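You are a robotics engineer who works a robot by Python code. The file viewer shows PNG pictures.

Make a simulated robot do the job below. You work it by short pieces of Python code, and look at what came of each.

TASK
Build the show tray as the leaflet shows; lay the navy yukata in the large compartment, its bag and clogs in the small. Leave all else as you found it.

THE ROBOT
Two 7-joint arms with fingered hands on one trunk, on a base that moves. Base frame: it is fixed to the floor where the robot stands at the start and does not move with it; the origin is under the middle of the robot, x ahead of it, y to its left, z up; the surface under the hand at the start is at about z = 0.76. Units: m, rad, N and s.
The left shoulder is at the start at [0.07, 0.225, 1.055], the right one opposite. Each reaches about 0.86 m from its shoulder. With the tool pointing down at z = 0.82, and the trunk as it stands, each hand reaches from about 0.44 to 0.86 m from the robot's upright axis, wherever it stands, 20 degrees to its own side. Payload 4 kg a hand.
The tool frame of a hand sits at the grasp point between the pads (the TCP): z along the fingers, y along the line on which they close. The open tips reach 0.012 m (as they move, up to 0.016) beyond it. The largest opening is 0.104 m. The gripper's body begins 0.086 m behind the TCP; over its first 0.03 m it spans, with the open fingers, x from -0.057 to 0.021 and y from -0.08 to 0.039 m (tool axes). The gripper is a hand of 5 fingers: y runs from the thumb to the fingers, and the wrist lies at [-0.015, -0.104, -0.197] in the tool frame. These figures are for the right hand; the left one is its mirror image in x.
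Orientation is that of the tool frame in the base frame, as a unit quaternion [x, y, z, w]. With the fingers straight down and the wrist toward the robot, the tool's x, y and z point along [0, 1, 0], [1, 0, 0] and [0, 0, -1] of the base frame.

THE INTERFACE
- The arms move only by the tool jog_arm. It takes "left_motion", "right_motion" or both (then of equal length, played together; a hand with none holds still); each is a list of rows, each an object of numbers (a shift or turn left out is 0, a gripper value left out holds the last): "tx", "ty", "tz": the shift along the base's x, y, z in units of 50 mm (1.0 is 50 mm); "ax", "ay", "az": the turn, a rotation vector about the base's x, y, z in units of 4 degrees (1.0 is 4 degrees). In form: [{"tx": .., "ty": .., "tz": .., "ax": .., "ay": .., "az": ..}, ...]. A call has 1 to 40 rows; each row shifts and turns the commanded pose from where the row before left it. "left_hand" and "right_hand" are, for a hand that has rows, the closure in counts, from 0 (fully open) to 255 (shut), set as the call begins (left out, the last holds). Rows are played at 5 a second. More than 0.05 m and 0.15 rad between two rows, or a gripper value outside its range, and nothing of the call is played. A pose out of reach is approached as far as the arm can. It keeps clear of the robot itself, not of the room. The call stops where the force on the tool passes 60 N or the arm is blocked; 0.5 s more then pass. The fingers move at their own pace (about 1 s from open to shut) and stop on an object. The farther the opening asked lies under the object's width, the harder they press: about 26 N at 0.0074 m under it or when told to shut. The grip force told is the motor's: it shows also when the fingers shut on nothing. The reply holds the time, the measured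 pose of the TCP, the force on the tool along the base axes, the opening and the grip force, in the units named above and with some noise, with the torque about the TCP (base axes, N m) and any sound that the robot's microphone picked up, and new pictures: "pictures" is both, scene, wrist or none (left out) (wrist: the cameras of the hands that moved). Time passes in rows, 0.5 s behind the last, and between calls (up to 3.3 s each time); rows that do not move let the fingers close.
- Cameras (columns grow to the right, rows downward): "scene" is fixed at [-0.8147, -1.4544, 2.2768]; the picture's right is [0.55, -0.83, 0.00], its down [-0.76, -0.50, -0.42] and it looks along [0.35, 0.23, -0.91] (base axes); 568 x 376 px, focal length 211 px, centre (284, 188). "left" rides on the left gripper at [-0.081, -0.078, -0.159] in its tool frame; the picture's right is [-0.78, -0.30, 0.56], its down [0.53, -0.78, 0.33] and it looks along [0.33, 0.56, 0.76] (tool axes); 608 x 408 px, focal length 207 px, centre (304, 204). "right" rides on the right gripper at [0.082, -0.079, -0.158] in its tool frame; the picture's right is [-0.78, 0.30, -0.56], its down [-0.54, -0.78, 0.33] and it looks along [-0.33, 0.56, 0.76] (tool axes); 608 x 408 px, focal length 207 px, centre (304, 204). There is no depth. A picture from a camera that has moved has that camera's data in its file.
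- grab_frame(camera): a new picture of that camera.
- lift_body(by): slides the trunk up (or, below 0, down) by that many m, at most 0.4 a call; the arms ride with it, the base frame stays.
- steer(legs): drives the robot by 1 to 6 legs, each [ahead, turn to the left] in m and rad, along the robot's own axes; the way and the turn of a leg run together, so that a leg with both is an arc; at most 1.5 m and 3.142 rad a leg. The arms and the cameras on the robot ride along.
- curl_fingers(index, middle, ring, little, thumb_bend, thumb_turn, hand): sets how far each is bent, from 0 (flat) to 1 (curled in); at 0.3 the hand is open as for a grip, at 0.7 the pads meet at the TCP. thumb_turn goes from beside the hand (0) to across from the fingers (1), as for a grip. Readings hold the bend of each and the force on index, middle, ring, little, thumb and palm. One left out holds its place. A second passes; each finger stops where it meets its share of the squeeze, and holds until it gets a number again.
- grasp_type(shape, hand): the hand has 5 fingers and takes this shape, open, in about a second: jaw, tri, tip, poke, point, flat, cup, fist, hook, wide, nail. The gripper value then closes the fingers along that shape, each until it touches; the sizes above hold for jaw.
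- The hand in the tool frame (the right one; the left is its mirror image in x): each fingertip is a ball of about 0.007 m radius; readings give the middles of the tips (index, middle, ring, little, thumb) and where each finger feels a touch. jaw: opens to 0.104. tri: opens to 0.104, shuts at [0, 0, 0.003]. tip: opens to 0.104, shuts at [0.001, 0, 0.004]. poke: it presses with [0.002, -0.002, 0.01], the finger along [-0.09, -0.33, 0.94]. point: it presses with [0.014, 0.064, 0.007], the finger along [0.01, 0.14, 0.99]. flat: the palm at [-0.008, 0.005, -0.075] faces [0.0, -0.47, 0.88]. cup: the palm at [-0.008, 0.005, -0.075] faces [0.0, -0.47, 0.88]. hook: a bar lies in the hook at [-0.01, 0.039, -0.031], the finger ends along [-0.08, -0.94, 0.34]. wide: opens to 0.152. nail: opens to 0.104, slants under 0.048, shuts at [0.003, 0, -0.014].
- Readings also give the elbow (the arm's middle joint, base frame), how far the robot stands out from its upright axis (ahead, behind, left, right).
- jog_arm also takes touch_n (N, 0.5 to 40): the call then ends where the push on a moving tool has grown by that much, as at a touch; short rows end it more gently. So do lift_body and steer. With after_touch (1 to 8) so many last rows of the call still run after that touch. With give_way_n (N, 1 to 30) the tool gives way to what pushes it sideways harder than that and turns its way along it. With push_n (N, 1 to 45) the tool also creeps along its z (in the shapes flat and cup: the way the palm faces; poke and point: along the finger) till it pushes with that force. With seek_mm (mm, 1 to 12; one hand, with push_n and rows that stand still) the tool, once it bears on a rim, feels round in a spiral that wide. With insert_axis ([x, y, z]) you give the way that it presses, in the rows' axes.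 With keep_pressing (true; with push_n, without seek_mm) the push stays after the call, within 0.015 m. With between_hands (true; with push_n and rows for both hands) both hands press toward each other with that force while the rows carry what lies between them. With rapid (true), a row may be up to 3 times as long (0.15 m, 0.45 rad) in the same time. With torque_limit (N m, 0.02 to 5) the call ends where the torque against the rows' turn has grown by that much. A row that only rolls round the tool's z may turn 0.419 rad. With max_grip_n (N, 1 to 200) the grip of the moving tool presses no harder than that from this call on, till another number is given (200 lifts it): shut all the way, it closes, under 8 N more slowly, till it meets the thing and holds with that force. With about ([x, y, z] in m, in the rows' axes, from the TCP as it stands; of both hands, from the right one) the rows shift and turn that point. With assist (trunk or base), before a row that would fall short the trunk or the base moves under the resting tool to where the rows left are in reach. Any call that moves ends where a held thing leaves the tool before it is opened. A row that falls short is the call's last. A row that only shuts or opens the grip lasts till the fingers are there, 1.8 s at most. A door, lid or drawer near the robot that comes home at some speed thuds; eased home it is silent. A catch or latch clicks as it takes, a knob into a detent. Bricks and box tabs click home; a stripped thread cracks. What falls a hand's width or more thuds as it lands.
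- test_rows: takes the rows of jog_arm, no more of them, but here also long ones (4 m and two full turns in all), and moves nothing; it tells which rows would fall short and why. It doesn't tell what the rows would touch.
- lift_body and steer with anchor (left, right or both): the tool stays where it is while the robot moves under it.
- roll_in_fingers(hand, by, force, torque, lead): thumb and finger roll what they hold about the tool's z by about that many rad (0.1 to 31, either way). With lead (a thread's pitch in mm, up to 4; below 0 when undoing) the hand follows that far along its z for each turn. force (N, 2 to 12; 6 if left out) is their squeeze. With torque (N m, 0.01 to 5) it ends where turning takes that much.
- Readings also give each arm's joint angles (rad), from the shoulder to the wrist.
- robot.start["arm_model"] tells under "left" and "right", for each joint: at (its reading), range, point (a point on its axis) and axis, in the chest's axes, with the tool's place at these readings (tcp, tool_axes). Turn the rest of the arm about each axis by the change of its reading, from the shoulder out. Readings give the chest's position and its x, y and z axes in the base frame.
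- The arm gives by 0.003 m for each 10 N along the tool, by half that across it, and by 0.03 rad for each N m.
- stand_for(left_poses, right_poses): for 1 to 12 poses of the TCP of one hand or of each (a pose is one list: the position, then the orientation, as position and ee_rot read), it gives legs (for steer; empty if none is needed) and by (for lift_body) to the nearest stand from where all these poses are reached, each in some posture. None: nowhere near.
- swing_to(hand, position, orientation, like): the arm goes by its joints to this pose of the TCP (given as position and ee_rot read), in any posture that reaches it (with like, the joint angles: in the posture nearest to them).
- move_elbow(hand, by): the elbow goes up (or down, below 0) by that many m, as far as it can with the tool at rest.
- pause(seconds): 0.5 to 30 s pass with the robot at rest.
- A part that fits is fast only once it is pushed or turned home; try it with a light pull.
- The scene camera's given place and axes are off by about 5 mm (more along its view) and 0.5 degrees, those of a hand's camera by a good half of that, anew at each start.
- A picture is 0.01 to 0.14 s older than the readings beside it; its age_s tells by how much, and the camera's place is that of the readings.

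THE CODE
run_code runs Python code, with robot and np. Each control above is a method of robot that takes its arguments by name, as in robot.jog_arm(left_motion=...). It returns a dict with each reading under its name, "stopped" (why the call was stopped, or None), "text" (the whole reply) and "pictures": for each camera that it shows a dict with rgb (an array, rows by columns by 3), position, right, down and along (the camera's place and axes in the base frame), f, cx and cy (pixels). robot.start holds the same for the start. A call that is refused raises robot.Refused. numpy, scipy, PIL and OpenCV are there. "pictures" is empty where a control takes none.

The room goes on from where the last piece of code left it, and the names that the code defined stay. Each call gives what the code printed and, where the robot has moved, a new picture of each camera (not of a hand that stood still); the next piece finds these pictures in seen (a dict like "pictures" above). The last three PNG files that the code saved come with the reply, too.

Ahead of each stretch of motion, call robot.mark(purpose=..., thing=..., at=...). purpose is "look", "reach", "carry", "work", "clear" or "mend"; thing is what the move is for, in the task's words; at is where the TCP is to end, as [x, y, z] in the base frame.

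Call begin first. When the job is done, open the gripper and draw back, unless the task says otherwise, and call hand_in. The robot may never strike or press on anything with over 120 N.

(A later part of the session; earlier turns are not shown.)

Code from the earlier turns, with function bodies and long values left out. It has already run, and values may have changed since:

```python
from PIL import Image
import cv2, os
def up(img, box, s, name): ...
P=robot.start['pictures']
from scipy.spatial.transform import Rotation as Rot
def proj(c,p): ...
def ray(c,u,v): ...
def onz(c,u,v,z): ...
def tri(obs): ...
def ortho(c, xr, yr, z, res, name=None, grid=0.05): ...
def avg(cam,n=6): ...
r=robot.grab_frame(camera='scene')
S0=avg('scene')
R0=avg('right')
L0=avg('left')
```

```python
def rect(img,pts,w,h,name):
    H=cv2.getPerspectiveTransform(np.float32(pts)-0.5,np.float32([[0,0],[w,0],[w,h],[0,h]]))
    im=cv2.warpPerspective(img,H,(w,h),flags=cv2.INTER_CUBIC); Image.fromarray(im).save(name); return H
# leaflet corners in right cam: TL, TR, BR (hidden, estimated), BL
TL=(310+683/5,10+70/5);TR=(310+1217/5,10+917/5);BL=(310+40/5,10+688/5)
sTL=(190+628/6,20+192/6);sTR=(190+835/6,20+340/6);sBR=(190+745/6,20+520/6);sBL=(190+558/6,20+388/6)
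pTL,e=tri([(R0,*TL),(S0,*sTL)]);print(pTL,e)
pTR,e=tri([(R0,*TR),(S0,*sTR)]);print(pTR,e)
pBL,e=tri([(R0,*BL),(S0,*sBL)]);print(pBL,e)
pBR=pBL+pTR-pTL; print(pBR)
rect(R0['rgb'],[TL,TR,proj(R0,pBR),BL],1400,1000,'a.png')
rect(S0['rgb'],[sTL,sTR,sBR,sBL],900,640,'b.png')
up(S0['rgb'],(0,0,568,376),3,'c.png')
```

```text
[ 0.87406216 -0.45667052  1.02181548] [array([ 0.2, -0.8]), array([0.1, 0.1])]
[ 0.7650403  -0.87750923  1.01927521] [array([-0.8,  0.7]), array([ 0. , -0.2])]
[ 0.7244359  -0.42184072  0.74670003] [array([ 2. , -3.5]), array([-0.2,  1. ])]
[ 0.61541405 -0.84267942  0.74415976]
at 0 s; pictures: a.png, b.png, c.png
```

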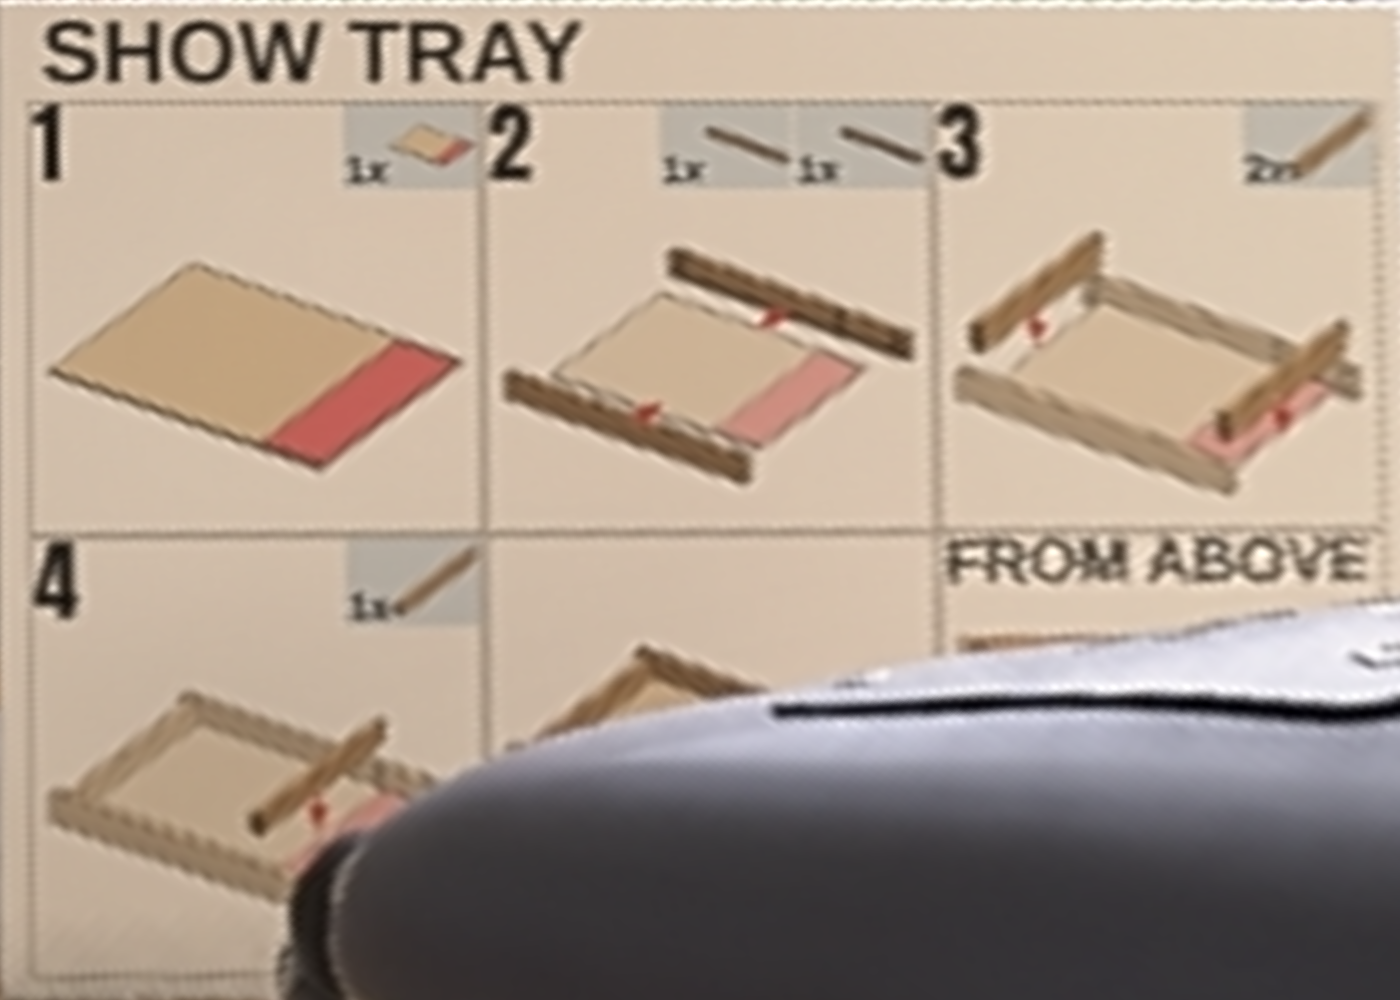

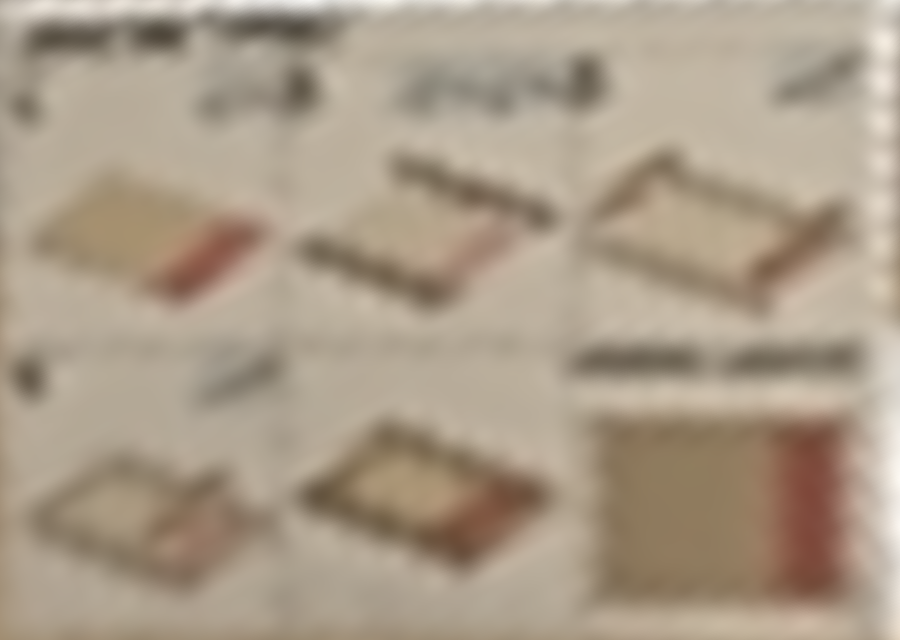

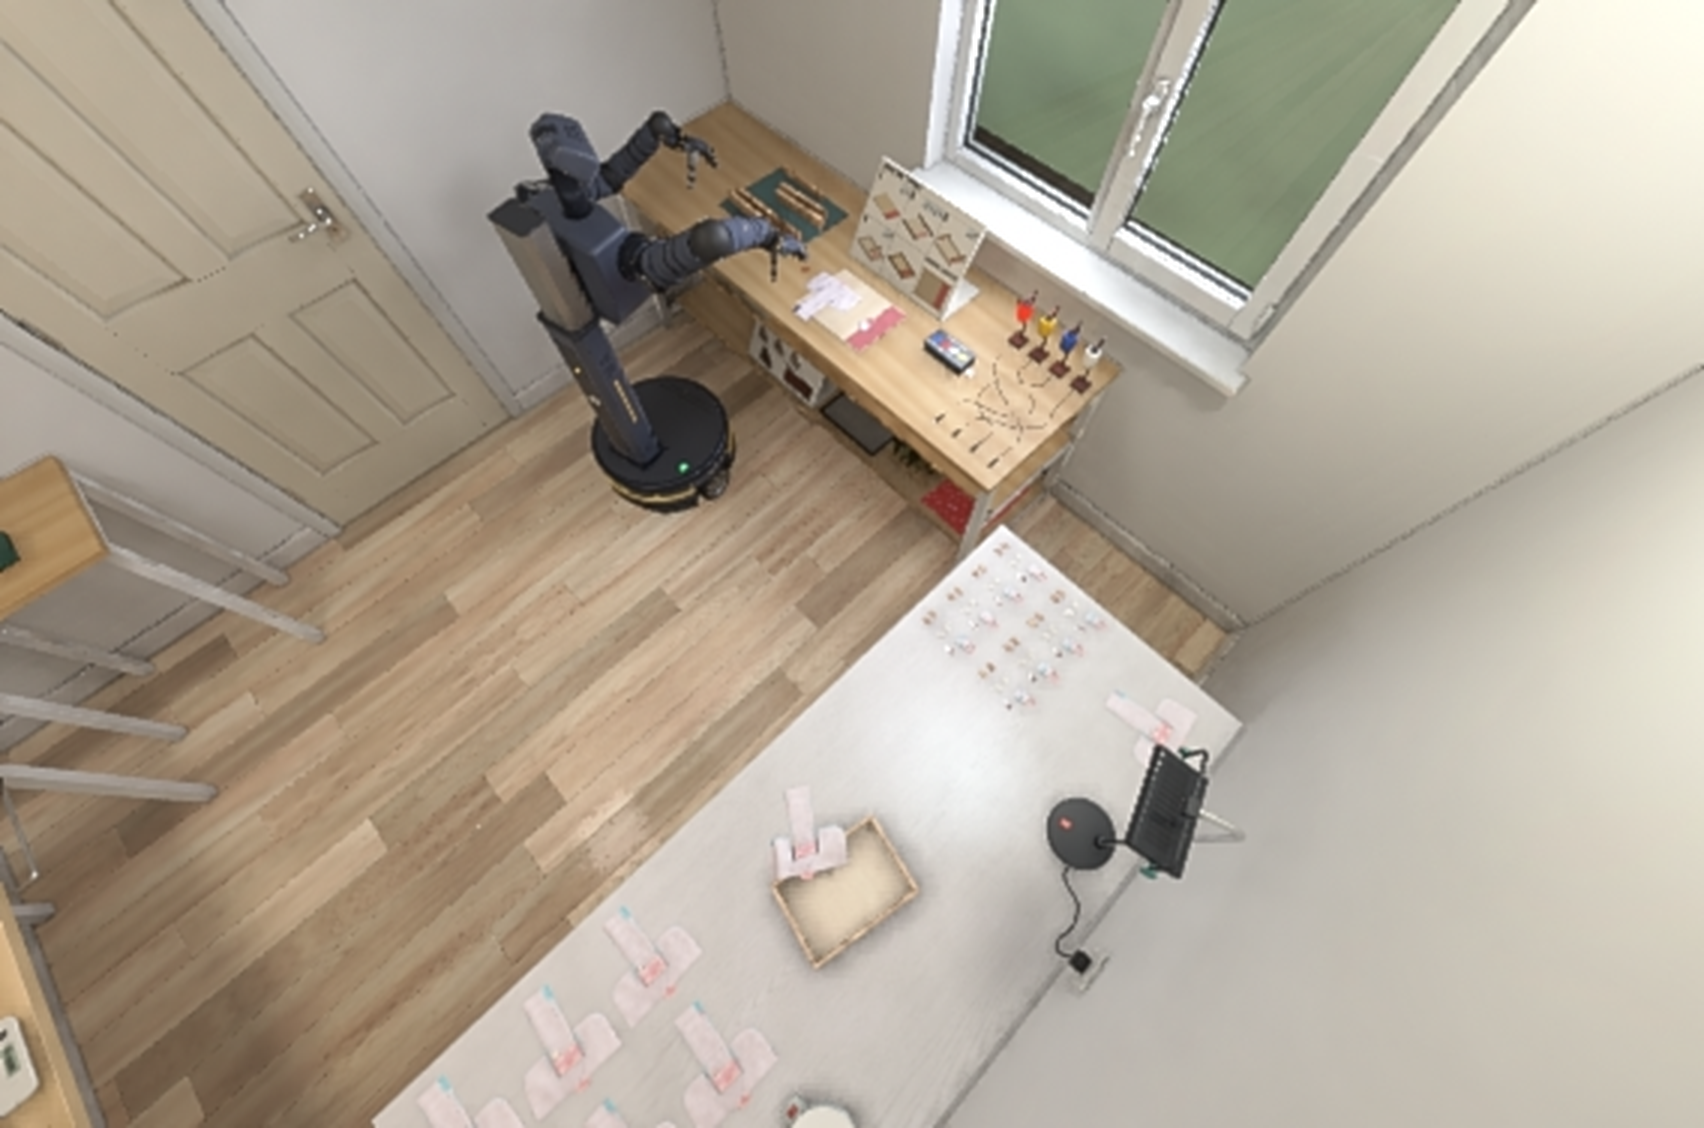

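```python
def zoom(c,box,s,name=None,pts=None,lines=None,step=10,gamma=1.0):
    img=c['rgb'] if isinstance(c,dict) else c
    x0,y0,x1,y1=[int(round(t)) for t in box]
    x0=max(x0,0);y0=max(y0,0);x1=min(x1,img.shape[1]);y1=min(y1,img.shape[0])
    sub=img[y0:y1,x0:x1]
    if gamma!=1: sub=(255*(sub/255.)**gamma).astype(np.uint8)
    im=cv2.resize(sub,((x1-x0)*s,(y1-y0)*s),interpolation=cv2.INTER_CUBIC)
    im=np.ascontiguousarray(im)
    for x in range((x0//step+1)*step,x1,step):
        cv2.line(im,((x-x0)*s,0),((x-x0)*s,8),(255,0,0),1); cv2.putText(im,str(x),((x-x0)*s+2,18),0,0.4,(255,0,0),1)
    for y in range((y0//step+1)*step,y1,step):
        cv2.line(im,(0,(y-y0)*s),(8,(y-y0)*s),(255,0,0),1); cv2.putText(im,str(y),(10,(y-y0)*s+4),0,0.4,(255,0,0),1)
    if lines is not None:
        for L in lines:
            col=L[2] if len(L)>2 else (0,255,255)
            a,b=np.asarray(L[0]),np.asarray(L[1])
            if (a-c['position'])@c['along']<0.01 or (b-c['position'])@c['along']<0.01: continue
            a=(proj(c,a)-[x0,y0])*s;b=(proj(c,b)-[x0,y0])*s
            cv2.line(im,tuple(np.int32(a*16)),tuple(np.int32(b*16)),col,1,cv2.LINE_AA,4)
    if pts is not None:
        for p in pts:
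            a=(proj(c,p)-[x0,y0])*s
            cv2.circle(im,tuple(np.int32(a)),3,(0,255,0),1,cv2.LINE_AA)
    if name: Image.fromarray(im).save(name)
    return im
zoom(L0,(440,20,590,150),9,'a.png',gamma=0.8)
zoom(L0,(295,100,395,225),10,'b.png',gamma=0.7)
zoom(R0,(180,0,310,135),9,'c.png',gamma=0.8)
```

```text
at 0 s; pictures: a.png, b.png, c.png
```

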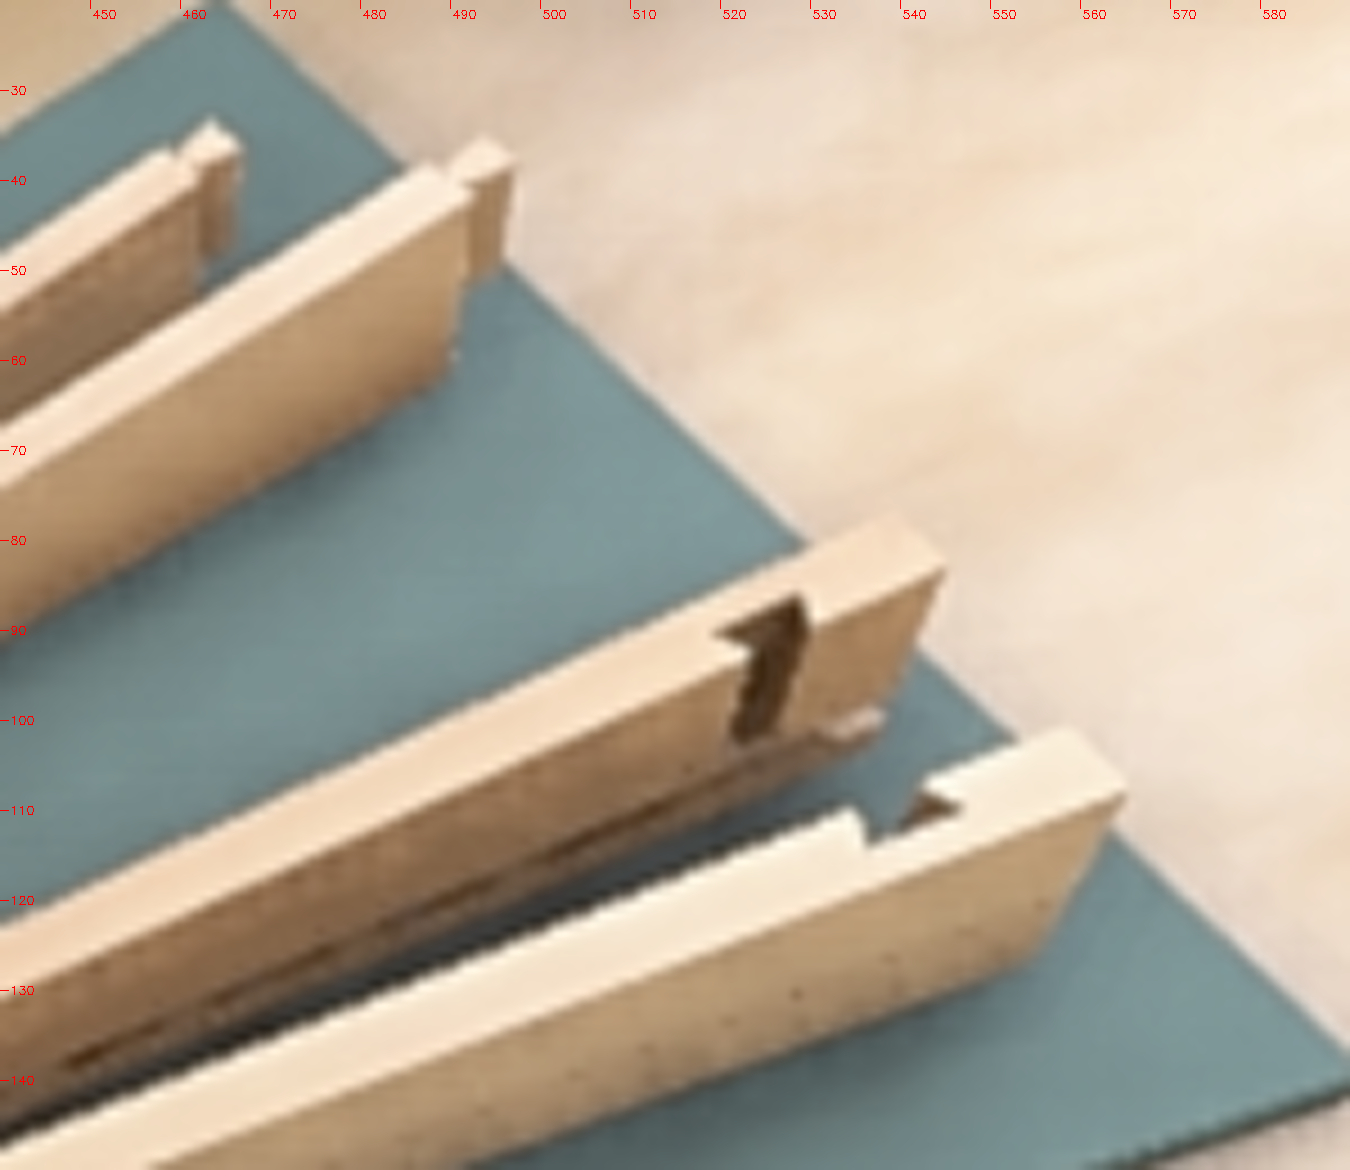

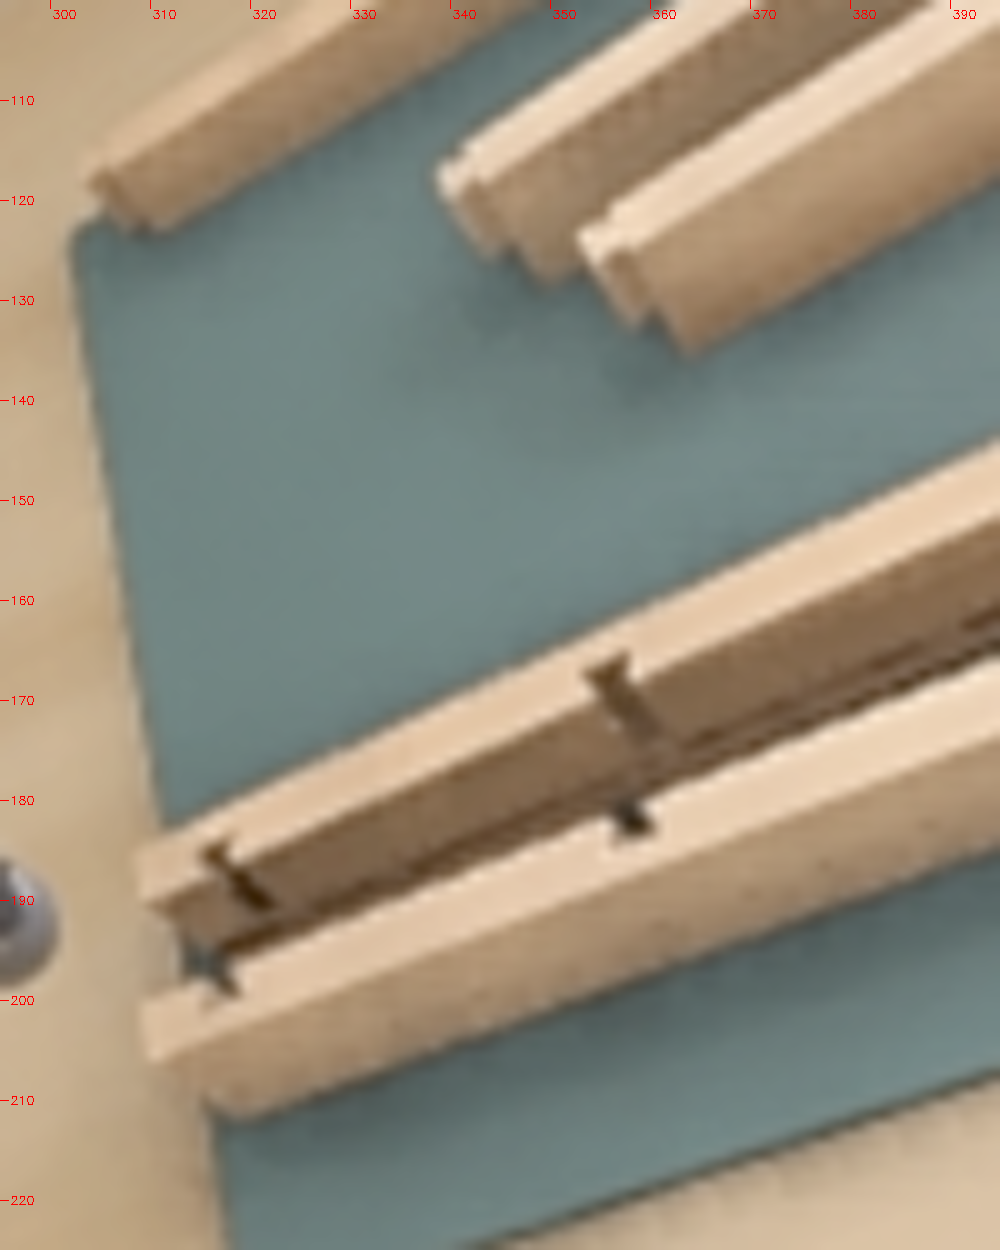

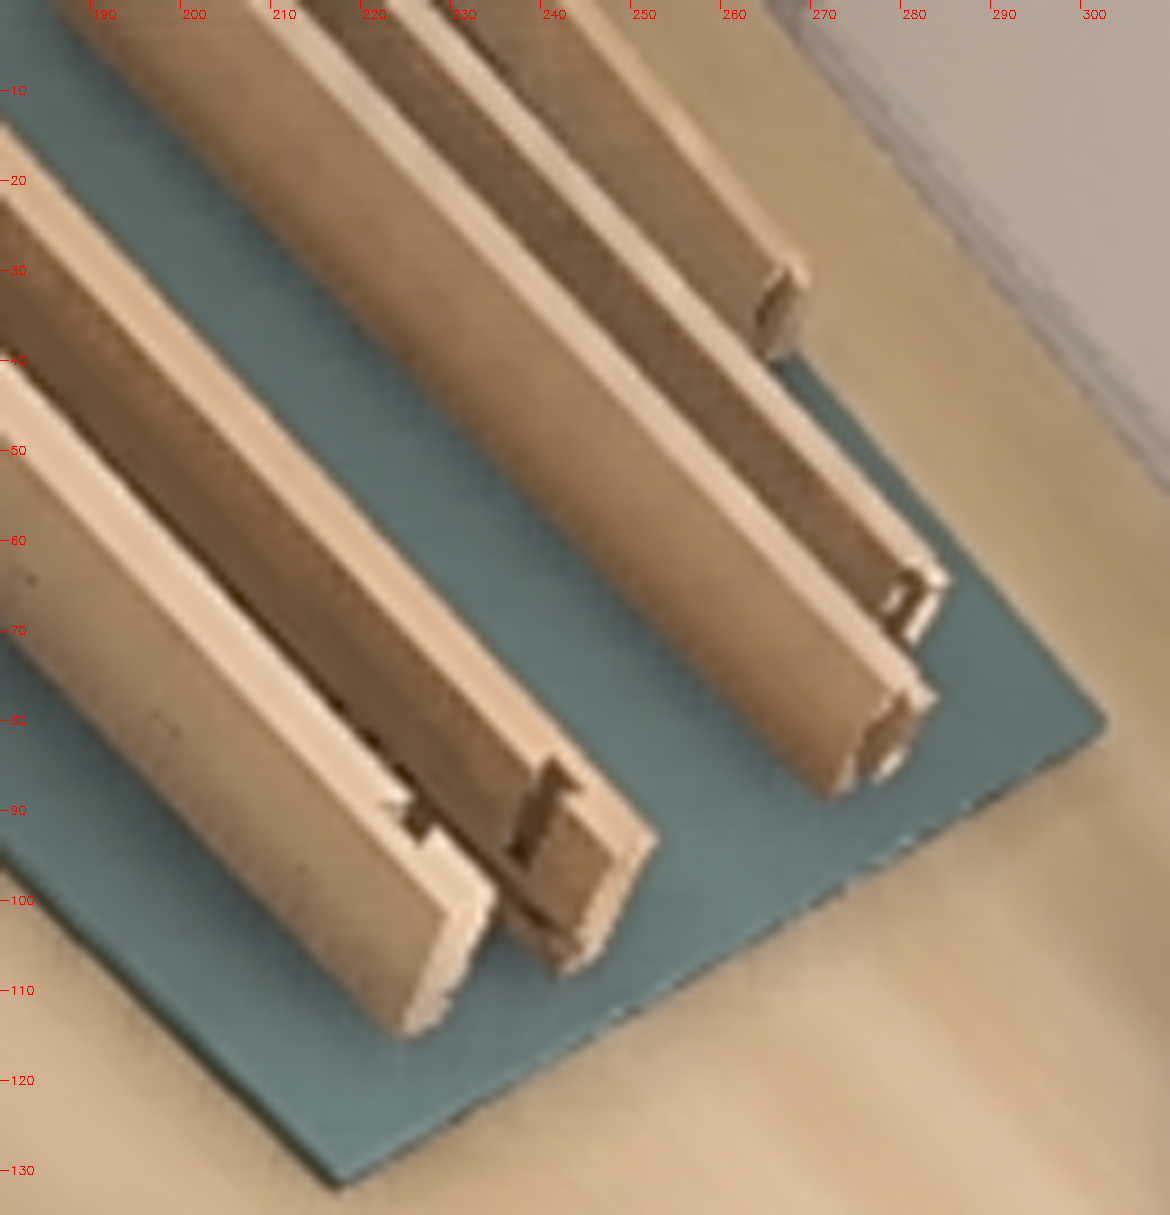

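```python
np.set_printoptions(precision=4,suppress=True,linewidth=160)
TH=np.radians(-11.8)
U=np.array([np.cos(TH),np.sin(TH),0]);V=np.array([-np.sin(TH),np.cos(TH),0]);Z=np.array([0,0,1.])
def tuv(p): p=np.asarray(p); return np.array([p@U,p@V,p[2]])
def fuv(u,v,z): return u*U+v*V+z*Z
la=lambda x,y:(L0,440+x/9,20+y/9); lb=lambda x,y:(L0,295+x/10,100+y/10); rc=lambda x,y:(R0,180+x/9,y/9)
for n,o in {'near top outer R':[la(1127,793),rc(447,908)],'near top inner R':[la(1070,725),rc(498,892)],'near bot outer R':[la(1030,968),rc(402,1040)],
 'far top inner R':[la(946,570),rc(612,850)],'far top outer R':[la(893,508),rc(660,836)],'far bot inner R':[la(868,745),rc(560,978)],
 'e1 top near shoulder':[la(472,195),rc(885,700)],'e1 bot near':[la(447,378),rc(830,800)],'e1 tenon top':[la(515,163),rc(915,708)],
 'e2 top near shoulder':[la(200,183),rc(900,575)],
 'mat near R':[(L0,280+1247/4,557/4),rc(338,1183)],'mat far R':[(L0,280+738/4,77/4),rc(1107,718)],
 'div top near shoulder':[(L0,280+468/4,237/4),rc(778,272)]}.items():
    p,e=tri(o);print(n,tuv(p),e)
for n,o in {'near top outer L':lb(148,1063),'near top inner L':lb(137,1010),'far top inner L':lb(141,908),'far top outer L':lb(133,858),
 'nearslotL':lb(222,995),'nearslotD':lb(635,835),'farslotL':lb(217,847),'farslotD':lb(607,660),'nearslotR':la(915,828),'farslotR':la(760,612),
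 'e1 sh L':lb(637,252),'e1 ten L':lb(590,265),'e2 sh L':lb(485,180),'e2 ten L':lb(447,200),'div sh L':lb(112,172)}.items():
    print(n,tuv(onz(*o,0.803)))
```

```text
near top outer R [ 0.6286 -0.1103  0.8029] [array([-0.1,  0.9]), array([ 0.6, -0.3])]
near top inner R [ 0.6406 -0.1117  0.8025] [array([-0.1,  1. ]), array([ 0.6, -0.3])]
near bot outer R [ 0.6288 -0.111   0.7687] [array([0. , 0.1]), array([ 0.1, -0. ])]
far top inner R [ 0.6692 -0.1146  0.803 ] [array([-0.1,  1. ]), array([ 0.6, -0.3])]
far top outer R [ 0.6824 -0.1162  0.8024] [array([-0.1,  1. ]), array([ 0.6, -0.3])]
far bot inner R [ 0.6708 -0.1155  0.7685] [array([-0. ,  0.8]), array([ 0.5, -0.3])]
e1 top near shoulder [ 0.7736 -0.1123  0.7998] [array([-0.2,  2. ]), array([ 1.1, -0.7])]
e1 bot near [ 0.773  -0.1121  0.7692] [array([0. , 0.2]), array([ 0.1, -0.1])]
e1 tenon top [ 0.7741 -0.1179  0.8022] [array([-0.1,  1. ]), array([ 0.5, -0.3])]
e2 top near shoulder [ 0.8093 -0.0902  0.8003] [array([-0.1,  1.5]), array([ 0.8, -0.5])]
mat near R [ 0.5976 -0.126   0.7674] [array([-0. ,  1.5]), array([ 1. , -0.4])]
mat far R [ 0.8906 -0.1291  0.7689] [array([-0. ,  0.7]), array([ 0.4, -0.2])]
div top near shoulder [ 0.8718 -0.0096  0.7909] [array([0.1, 0.7]), array([ 0.5, -0.4])]
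near top outer L [0.6436 0.2223 0.803 ]
near top inner L [0.6551 0.2227 0.803 ]
far top inner L [0.6756 0.2183 0.803 ]
far top outer L [0.687  0.2182 0.803 ]
nearslotL [0.6506 0.2049 0.803 ]
nearslotD [0.6467 0.126  0.803 ]
farslotL [0.6808 0.2003 0.803 ]
farslotD [0.6809 0.1218 0.803 ]
nearslotR [ 0.6365 -0.095   0.803 ]
farslotR [ 0.6771 -0.0998  0.803 ]
e1 sh L [0.7607 0.0944 0.803 ]
e1 ten L [0.7637 0.1029 0.803 ]
e2 sh L [0.7979 0.116  0.803 ]
e2 ten L [0.7986 0.1242 0.803 ]
div sh L [0.8638 0.1938 0.803 ]
at 0 s; pictures: none, as the robot has not moved
```

```python
from scipy.optimize import least_squares
AM=robot.start['arm_model']
def rotm(ax,a):
    x,y,z=ax; c,s=np.cos(a),np.sin(a); C=1-c
    return np.array([[c+x*x*C,x*y*C-z*s,x*z*C+y*s],[y*x*C+z*s,c+y*y*C,y*z*C-x*s],[z*x*C-y*s,z*y*C+x*s,c+z*z*C]])
MOD={}
for h in AM:
    m=AM[h]; ax=np.array(m['axis']); ax/=np.linalg.norm(ax,axis=1)[:,None]
    MOD[h]=dict(at=np.array(m['at']),rng=np.array(m['range']),pt=np.array(m['point']),ax=ax,tcp=np.array(m['tcp']),R=Rot.from_matrix(np.array(m['tool_axes']).T).as_matrix())
def fk(h,q):
    m=MOD[h];R=np.eye(3);t=np.zeros(3);pts=[];axs=[]
    for i in range(7):
        pts.append(R@m['pt'][i]+t);axs.append(R@m['ax'][i])
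        Ri=rotm(m['ax'][i],q[i]-m['at'][i]); t=t+R@(m['pt'][i]-Ri@m['pt'][i]); R=R@Ri
    return R@m['tcp']+t,R@m['R'],np.array(pts),np.array(axs)
def ik(h,p,R,q0,marg=0.03,it=60):
    m=MOD[h];q=np.array(q0,float);lo=m['rng'][:,0]+marg;hi=m['rng'][:,1]-marg
    q=np.clip(q,lo,hi)
    for k in range(it):
        t,Rr,pts,axs=fk(h,q)
        e=np.r_[p-t,0.3*Rot.from_matrix(R@Rr.T).as_rotvec()]
        if np.linalg.norm(e)<2e-4: break
        J=np.vstack([np.cross(axs,t-pts).T,0.3*axs.T])
        act=np.ones(7,bool)
        for _ in range(3):
            Ja=J*act; dq=Ja.T@np.linalg.solve(Ja@Ja.T+1e-4*np.eye(6),e)
            bad=((q<=lo)&(dq<0))|((q>=hi)&(dq>0))
            if not bad.any():break
            act&=~bad
        n=np.abs(dq).max()
        if n>0.3:dq*=0.3/n
        q=np.clip(q+dq,lo,hi)
    return q,np.linalg.norm(e)
def Rz(a): return rotm((0,0,1),a)
RD=np.array([[0,1,0],[1,0,0],[0,0,-1.]])  # columns: tool x,y,z
def Rtool(yaw_deg,tx=0,ty=0):
    # yaw relative to the bench normal; tx, ty tilts about the tool's own x, y (deg)
    return Rz(TH+np.radians(yaw_deg))@RD@rotm((0,1,0),np.radians(ty))@rotm((1,0,0),np.radians(tx))
def tochest(stand,p,R):
    u,v,hd,z=stand; Rc=Rz(TH+np.radians(hd)); return Rc.T@(p-fuv(u,v,z)),Rc.T@R
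rng=np.random.default_rng(0)
def iks(h,stand,p,R,n=12):
    pc,Rc=tochest(stand,p,R);out=[];m=MOD[h]
    for i in range(n):
        q0=m['at'] if i==0 else rng.uniform(m['rng'][:,0],m['rng'][:,1])
        q,e=ik(h,pc,Rc,q0)
        if e<1e-3: out.append(q)
    return out
for h in MOD:
    t,R,pts,axs=fk(h,MOD[h]['at']); print(h,np.linalg.norm(pts[3]-pts[1]),np.linalg.norm(pts[5]-pts[3]),R.T@(pts[5]-t),R.T@axs[6])
# base board corners (right cam)
zoom(R0,(245,165,405,375),6,'a.png')
zoom(S0,(185,115,260,185),14,'b.png',lines=[(np.array([0.27*np.cos(a),0.27*np.sin(a),z]),np.array([0.27*np.cos(a+.1),0.27*np.sin(a+.1),z])) for a in np.arange(0,6.28,.1) for z in (0.2,)])
zoom(L0,(420,330,608,408),7,'c.png',lines=[(np.array([0.27*np.cos(a),0.27*np.sin(a),z]),np.array([0.27*np.cos(a+.1),0.27*np.sin(a+.1),z])) for a in np.arange(0,6.28,.1) for z in (0.2,)])
```

```text
left 0.3306806465458782 0.31063200092714205 [ 0.015  -0.1045 -0.1972] [-0.0001 -0.6018 -0.7986]
right 0.33063770202443643 0.3106205080158102 [-0.015  -0.1045 -0.1973] [0.     0.6018 0.7986]
at 0 s; pictures: a.png, b.png, c.png
```

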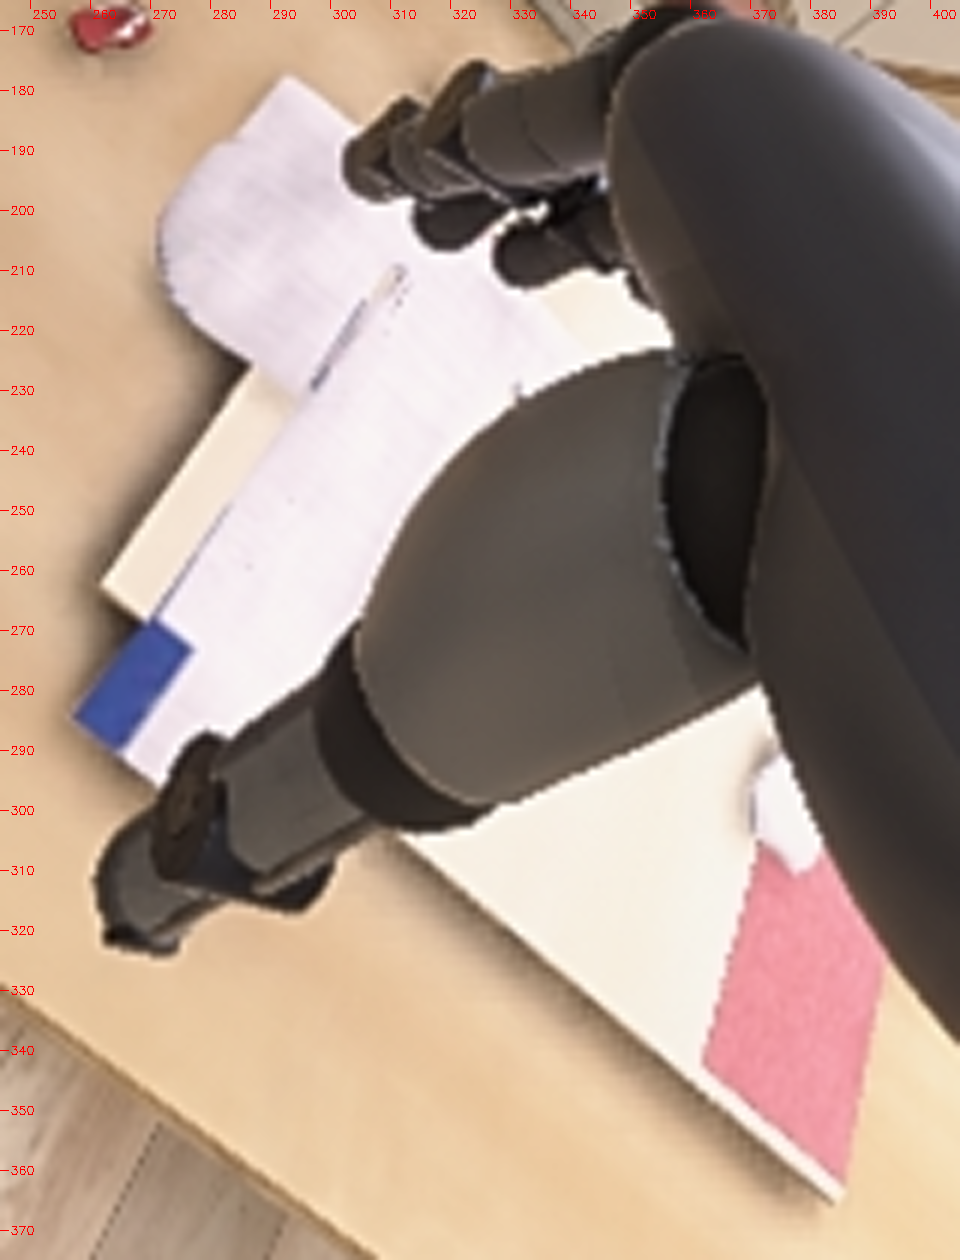

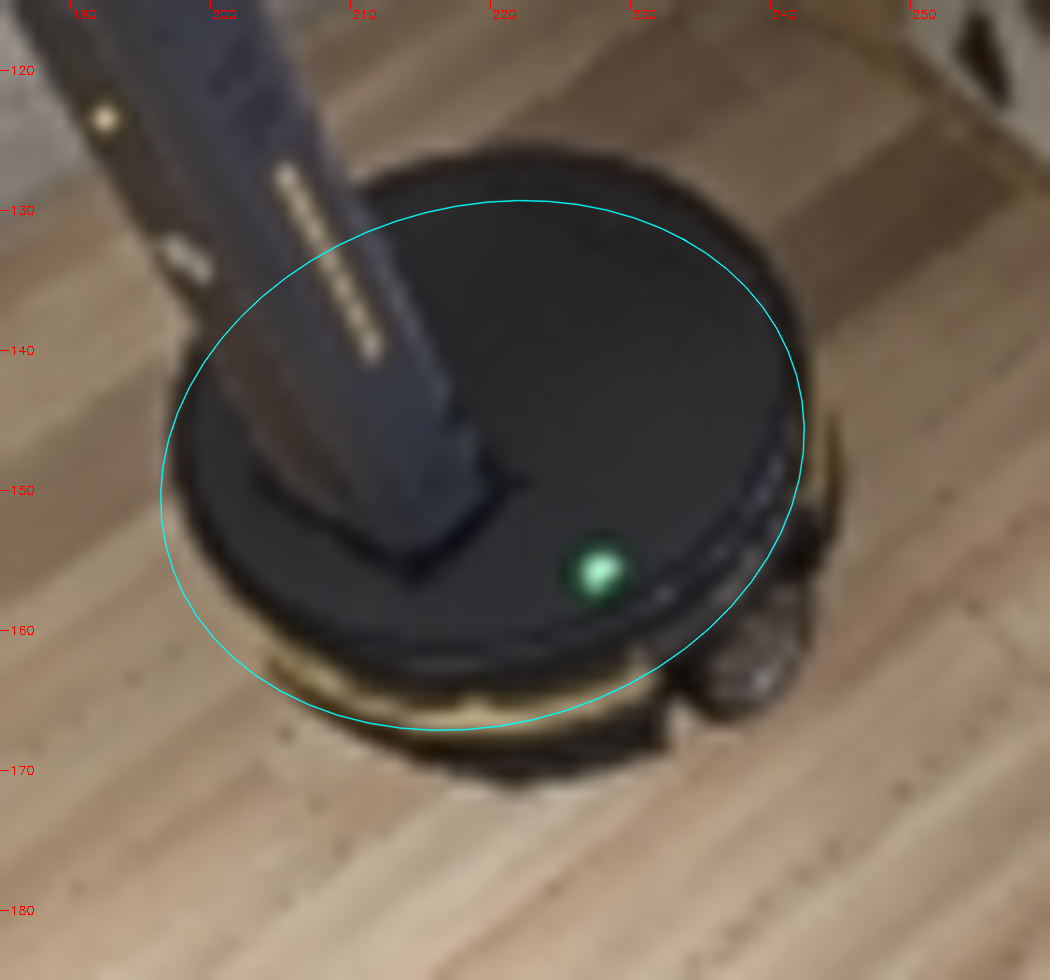

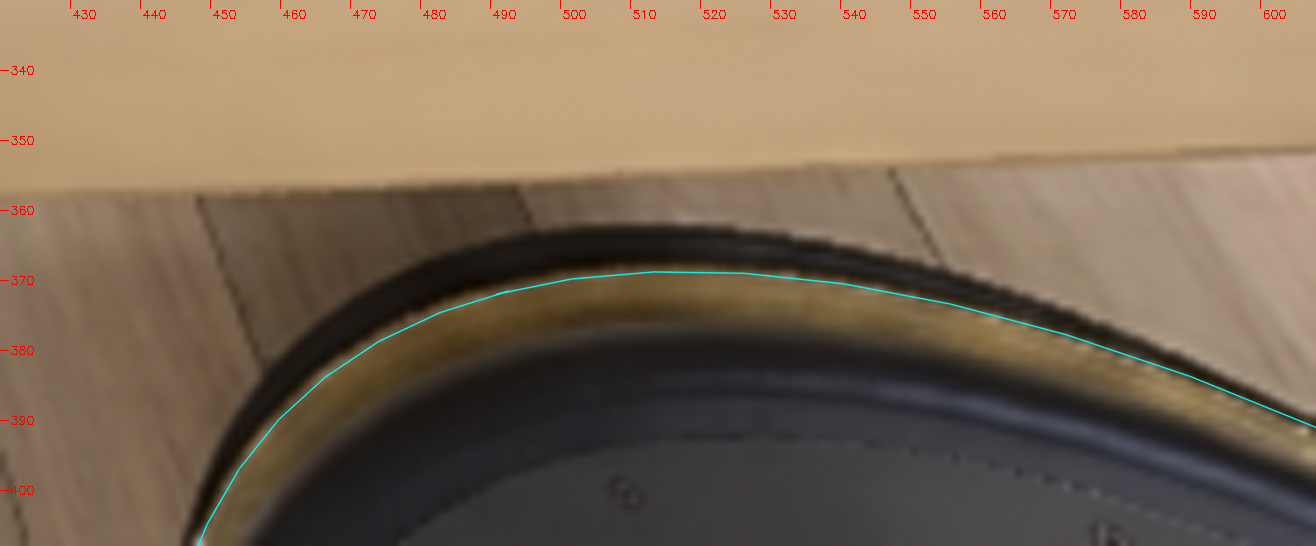

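```python
for n,o in {'NL':(261.5,262.5),'NR':(385.7,363),'red':(362,342),'rightedge':(392.5,325),'leftedge':(287,225.5),'hemL':(257,284.5),'sleeve top':(293,177),'bag':(377,300)}.items():
    print(n,tuv(onz(R0,*o,0.775)))
for n,o in {'clog1':(263.5,169.5),'clog2':(331.5,100.5),'edge1':(245,329),'edge2':(307,375),'leafBL':(318,147.6)}.items():
    print(n,tuv(onz(R0,*o,0.765)))
sa=lambda x,y:(S0,190+x/6,20+y/6)
for n,o in {'FL':sa(550,418),'FR':sa(676,510),'NR':sa(575,587),'bag':sa(590,530),'sleeveR top':sa(583,478),'sleeveR bot':sa(548,505),'hemL':sa(447,498),'hemR':sa(472,522),'sleeveL top':sa(508,424)}.items():
    print(n,tuv(onz(*o,0.775)))
print('table corners',[tuv(onz(*o,0.764)) for o in (sa(320,85),sa(1107,620),sa(840,860),sa(100,262))])
# reach map for half turns
import itertools
def ok(h,stand,u,v,z,yaw,tx=0,n=8): return len(iks(h,stand,fuv(u,v,z),Rtool(yaw,tx),n))
for su,sv,hd in [(0.09,-0.25,0),(0.09,-0.2,0),(0.09,-0.2,30),(0.09,-0.2,-30),(0.09,-0.2,60),(0.09,-0.2,-60)]:
  for z in (1.1,1.2,1.3):
    st=(su,sv,hd,z)
    print(st,{h:[ok(h,st,*a) for a in [(0.642,0.056,0.79,180),(0.678,0.052,0.79,0),(0.678,0.052,0.79,180),(0.70,-0.455,0.79,0),(0.70,-0.455,0.79,180),(0.475,-0.455,0.79,0),(0.475,-0.455,0.79,180)]] for h in ('left','right')})
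```

```text
NL [ 0.4785 -0.3057  0.775 ]
NR [ 0.4829 -0.5858  0.775 ]
red [ 0.4842 -0.5224  0.775 ]
rightedge [ 0.5465 -0.5853  0.775 ]
leftedge [ 0.5504 -0.3053  0.775 ]
hemL [ 0.4522 -0.3179  0.775 ]
sleeve top [ 0.6337 -0.2626  0.775 ]
bag [ 0.5637 -0.5321  0.775 ]
clog1 [ 0.6068 -0.2167  0.765 ]
clog2 [ 0.9361 -0.2108  0.765 ]
edge1 [ 0.405  -0.3401  0.765 ]
edge2 [ 0.4042 -0.4519  0.765 ]
leafBL [ 0.757  -0.2643  0.765 ]
FL [ 0.724  -0.3216  0.775 ]
FR [ 0.7231 -0.6082  0.775 ]
NR [ 0.497  -0.6077  0.775 ]
bag [ 0.5961 -0.5419  0.775 ]
sleeveR top [ 0.6671 -0.4555  0.775 ]
sleeveR bot [ 0.5861 -0.4576  0.775 ]
hemL [ 0.4821 -0.3334  0.775 ]
hemR [ 0.4755 -0.3989  0.775 ]
sleeveL top [ 0.665  -0.2827  0.775 ]
table corners [array([1.0533, 0.6604, 0.764 ]), array([ 1.035, -1.218,  0.764]), array([ 0.4186, -1.2065,  0.764 ]), array([0.4331, 0.536 , 0.764 ])]
(0.09, -0.25, 0, 1.1) {'left': [5, 5, 4, 0, 0, 2, 0], 'right': [0, 0, 0, 3, 0, 0, 5]}
(0.09, -0.25, 0, 1.2) {'left': [4, 6, 0, 0, 0, 2, 0], 'right': [0, 0, 0, 4, 0, 2, 3]}
(0.09, -0.25, 0, 1.3) {'left': [0, 5, 0, 0, 0, 4, 0], 'right': [0, 0, 0, 5, 0, 5, 3]}
(0.09, -0.2, 0, 1.1) {'left': [6, 4, 2, 0, 0, 0, 0], 'right': [0, 0, 0, 5, 0, 0, 5]}
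(0.09, -0.2, 0, 1.2) {'left': [6, 4, 0, 0, 0, 0, 0], 'right': [0, 0, 0, 5, 0, 4, 2]}
(0.09, -0.2, 0, 1.3) {'left': [0, 5, 0, 0, 0, 0, 0], 'right': [0, 0, 0, 3, 0, 4, 2]}
(0.09, -0.2, 30, 1.1) {'left': [0, 5, 0, 0, 0, 0, 0], 'right': [0, 6, 0, 7, 4, 0, 7]}
(0.09, -0.2, 30, 1.2) {'left': [0, 4, 0, 0, 0, 0, 0], 'right': [0, 2, 0, 3, 4, 4, 6]}
(0.09, -0.2, 30, 1.3) {'left': [0, 4, 0, 0, 0, 0, 0], 'right': [0, 3, 0, 5, 4, 3, 4]}
(0.09, -0.2, -30, 1.1) {'left': [8, 8, 6, 5, 0, 5, 1], 'right': [0, 0, 0, 3, 0, 3, 2]}
(0.09, -0.2, -30, 1.2) {'left': [4, 6, 3, 7, 0, 3, 4], 'right': [0, 0, 0, 3, 0, 5, 1]}
(0.09, -0.2, -30, 1.3) {'left': [3, 3, 5, 5, 0, 3, 5], 'right': [0, 0, 0, 5, 0, 2, 1]}
(0.09, -0.2, 60, 1.1) {'left': [0, 0, 0, 0, 0, 0, 0], 'right': [2, 4, 5, 6, 6, 5, 5]}
(0.09, -0.2, 60, 1.2) {'left': [0, 0, 0, 0, 0, 0, 0], 'right': [2, 3, 5, 7, 6, 1, 7]}
(0.09, -0.2, 60, 1.3) {'left': [0, 0, 0, 0, 0, 0, 0], 'right': [4, 4, 0, 6, 3, 3, 4]}
(0.09, -0.2, -60, 1.1) {'left': [4, 6, 5, 6, 3, 5, 5], 'right': [0, 0, 0, 0, 0, 2, 0]}
(0.09, -0.2, -60, 1.2) {'left': [6, 8, 8, 6, 4, 3, 4], 'right': [0, 0, 0, 0, 0, 2, 0]}
(0.09, -0.2, -60, 1.3) {'left': [3, 6, 6, 4, 0, 5, 5], 'right': [0, 0, 0, 0, 0, 1, 0]}
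at 0 s; pictures: none, as the robot has not moved
```

```python
def margin(h,q):
    r=MOD[h]['rng']; return np.minimum(q-r[:,0],r[:,1]-q)
def ik2(h,p,R,q0,it=25):
    # tracks a pose and drifts away from the joint limits
    m=MOD[h];q=np.array(q0,float)
    for k in range(3):
        q,e=ik(h,p,R,q,it=it)
        t,Rr,pts,axs=fk(h,q); J=np.vstack([np.cross(axs,t-pts).T,0.3*axs.T])
        n=np.linalg.svd(J)[2][-1]
        cost=lambda q:np.sum(np.exp(-margin(h,q)/0.2))
        g=(cost(q+0.01*n)-cost(q-0.01*n))/0.02
        q=q-n*np.clip(0.1*g,-0.05,0.05)
    return ik(h,p,R,q,it=it)
def path_eval(h,st,way,n=10,tries=8):
    best=None
    for q in iks(h,st,fuv(*way[0][:3]),Rtool(way[0][3]),tries):
        pc,Rc=tochest(st,fuv(*way[0][:3]),Rtool(way[0][3]))
        for _ in range(5): q,e=ik2(h,pc,Rc,q)
        qs=[q];good=True
        for a,b in zip(way[:-1],way[1:]):
            for s in np.linspace(0,1,n+1)[1:]:
                w=np.array(a)*(1-s)+np.array(b)*s
                q,e=ik2(h,*tochest(st,fuv(*w[:3]),Rtool(w[3])),q)
                if e>1e-3: good=False;break
                qs.append(q)
            if not good:break
        if good:
            mg=min(margin(h,q).min() for q in qs)
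            if best is None or mg>best[0]: best=(mg,np.array(qs))
    return best
import time;t0=time.time()
A=[(0.642,0.056,0.79,-180),(0.58,-0.2,0.85,-90),(0.70,-0.445,0.79,0)]
B=[(0.678,0.052,0.79,0),(0.56,-0.2,0.85,-90),(0.478,-0.445,0.79,-180)]
A2=[(0.642,0.056,0.79,0),(0.58,-0.2,0.85,-90),(0.70,-0.445,0.79,-180)]
B2=[(0.678,0.052,0.79,-180),(0.56,-0.2,0.85,-90),(0.478,-0.445,0.79,0)]
for st in [(0.09,-0.2,-30,1.15),(0.09,-0.2,-45,1.15),(0.09,-0.2,-45,1.25),(0.09,-0.12,-45,1.15),(0.09,-0.27,-35,1.15),(0.09,-0.27,-45,1.2)]:
    res=[path_eval('left',st,w,n=6,tries=6) for w in (A,B,A2,B2)]
    print(st,[None if r is None else round(r[0],2) for r in res],round(time.time()-t0))
    for r in res[:2]:
        if r is not None: print(r[1][[0,6,12]].round(2))
```

```text
(0.09, -0.2, -30, 1.15) [np.float64(0.2), np.float64(0.3), None, np.float64(0.06)] 3
[[ 0.8   1.3  -1.1   1.39  1.78 -1.81 -2.56]
 [ 0.86  1.32 -1.13  2.11  1.54 -0.83 -0.39]
 [ 1.01  0.25 -1.17  1.28  0.34 -1.53  1.43]]
[[ 1.35  1.73 -1.95  2.05  0.54 -0.76  1.4 ]
 [ 1.27  1.36 -1.6   2.18  1.52 -0.71 -0.31]
 [ 1.27  0.2  -1.61  1.19  1.98 -1.43 -1.71]]
(0.09, -0.2, -45, 1.15) [np.float64(0.16), np.float64(0.2), None, np.float64(0.04)] 6
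[[-0.86  1.26  0.61  1.51  1.71 -1.84 -2.61]
 [-0.59  0.98  0.55  2.25  1.42 -1.2  -0.51]
 [ 0.58  0.37 -0.53  1.58 -0.02 -1.69  1.16]]
[[-0.47  2.16 -1.05  2.09  2.6   0.66  0.04]
 [ 0.03  1.97 -0.72  2.31  1.88 -0.18 -0.57]
 [ 0.88  0.52 -1.03  1.51  1.62 -1.64 -1.51]]
(0.09, -0.2, -45, 1.25) [np.float64(0.27), None, None, None] 10
[[-0.39  1.33 -0.17  1.29  1.78 -1.55 -2.74]
 [-0.72  1.2   0.21  2.08  1.39 -0.68 -0.57]
 [ 0.43  0.19 -0.35  1.36 -0.26 -1.4   1.09]]
(0.09, -0.12, -45, 1.15) [np.float64(0.31), np.float64(0.18), None, np.float64(0.07)] 13
[[-0.61  1.46  0.2   1.58  1.9  -1.65 -2.45]
 [-0.1   1.35 -0.15  2.2   1.35 -0.87 -0.18]
 [ 0.79  0.23 -0.67  1.27 -0.01 -1.62  1.25]]
[[ 1.96  2.18 -2.37  2.19  0.49 -1.01  1.2 ]
 [ 1.37  1.53 -1.75  2.27  1.32 -0.64 -0.01]
 [ 1.3   0.35 -1.62  1.17  2.05 -1.35 -1.67]]
(0.09, -0.27, -35, 1.15) [None, None, None, np.float64(0.05)] 16
(0.09, -0.27, -45, 1.2) [np.float64(0.15), np.float64(0.3), np.float64(0.32), np.float64(0.06)] 18
[[-0.84  1.22  0.5   1.29  1.62 -1.77 -2.85]
 [-0.68  0.7   0.69  2.15  1.41 -1.32 -0.85]
 [ 0.28  0.2  -0.14  1.69 -0.27 -1.53  0.87]]
[[ 0.89  1.98 -2.03  1.86 -0.29 -0.36  2.37]
 [ 0.64  1.9  -1.47  2.21 -0.99  0.25  2.  ]
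 [ 0.88  0.74 -1.26  1.65 -1.43  1.41  1.55]]
at 0 s; pictures: none, as the robot has not moved
```

```python
LOG=[]
def brief(r,hs=('left','right')):
    global LAST
    LAST=r; LOG.append(r['text'])
    print('t',r['time'],'stopped:',r['stopped'])
    for h in hs:
        if h+'_position' not in r: continue
        R=Rot.from_quat(r[h+'_ee_rot']).as_matrix(); Rt=Rz(-TH)@R
        yaw=np.degrees(np.arctan2(Rt[1,1],Rt[0,1]))
        f=np.array(r[h+'_wrist_force']);m=np.array(r[h+'_moment'])
        print(' ',h,'uvz',tuv(r[h+'_position']),'yaw %.1f'%yaw,'zax',Rt[:,2].round(3),'F',tuv(f).round(1),'M',tuv(m).round(2),'gap',r[h+'_finger_gap'],'grip',r[h+'_gripper_force'],'ff',r[h+'_finger forces'])
    known=('time','left_','right_','trunk travel','robot x','stands out','chest')
    for l in r['text'].split('\n'):
        if not l.startswith(known) or 'touch' in l: print('  >',l)
def stand(r=None):
    r=r or LAST; c=np.array(r['chest position']); ax=np.array(r['chest axes'])
    t=tuv(c); return (t[0],t[1],np.degrees(np.arctan2(ax[0][1],ax[0][0])-TH),t[2])
goal=fuv(0.085,-0.19,0)
a=np.arctan2(goal[1],goal[0])
robot.mark(purpose='reach',thing='navy yukata lying on the tray base',at=list(fuv(0.58,-0.44,0.94)))
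r=robot.steer(legs=[[0,a-0.002],[float(np.linalg.norm(goal)),0],[0,TH+np.radians(-32)-a]])
brief(r);print(stand(),r['robot x, y, heading'])
```

```text
t 7.2 stopped: None
  left uvz [ 0.5717 -0.4475  0.9419] yaw -32.4 zax [-0.003  0.001 -1.   ] F [0.1 0.7 0.4] M [0.01 0.01 0.01] gap 0.1036 grip 0.1 ff [0.0, 0.0, 0.0, 0.0, 0.0, 0.1]
  right uvz [ 0.2185 -0.732   0.898 ] yaw -32.3 zax [ 0.002  0.001 -1.   ] F [0.2 0.6 0.2] M [ 0.01  0.02 -0.02] gap 0.1035 grip 0.1 ff [0.1, 0.0, 0.0, 0.0, 0.0, 0.0]
(np.float64(0.08537167565749111), np.float64(-0.1925100698546238), np.float64(-32.38565333489108), np.float64(1.0548)) [0.0426, -0.206, -0.775]
at 7 s; pictures: scene, right, left
```

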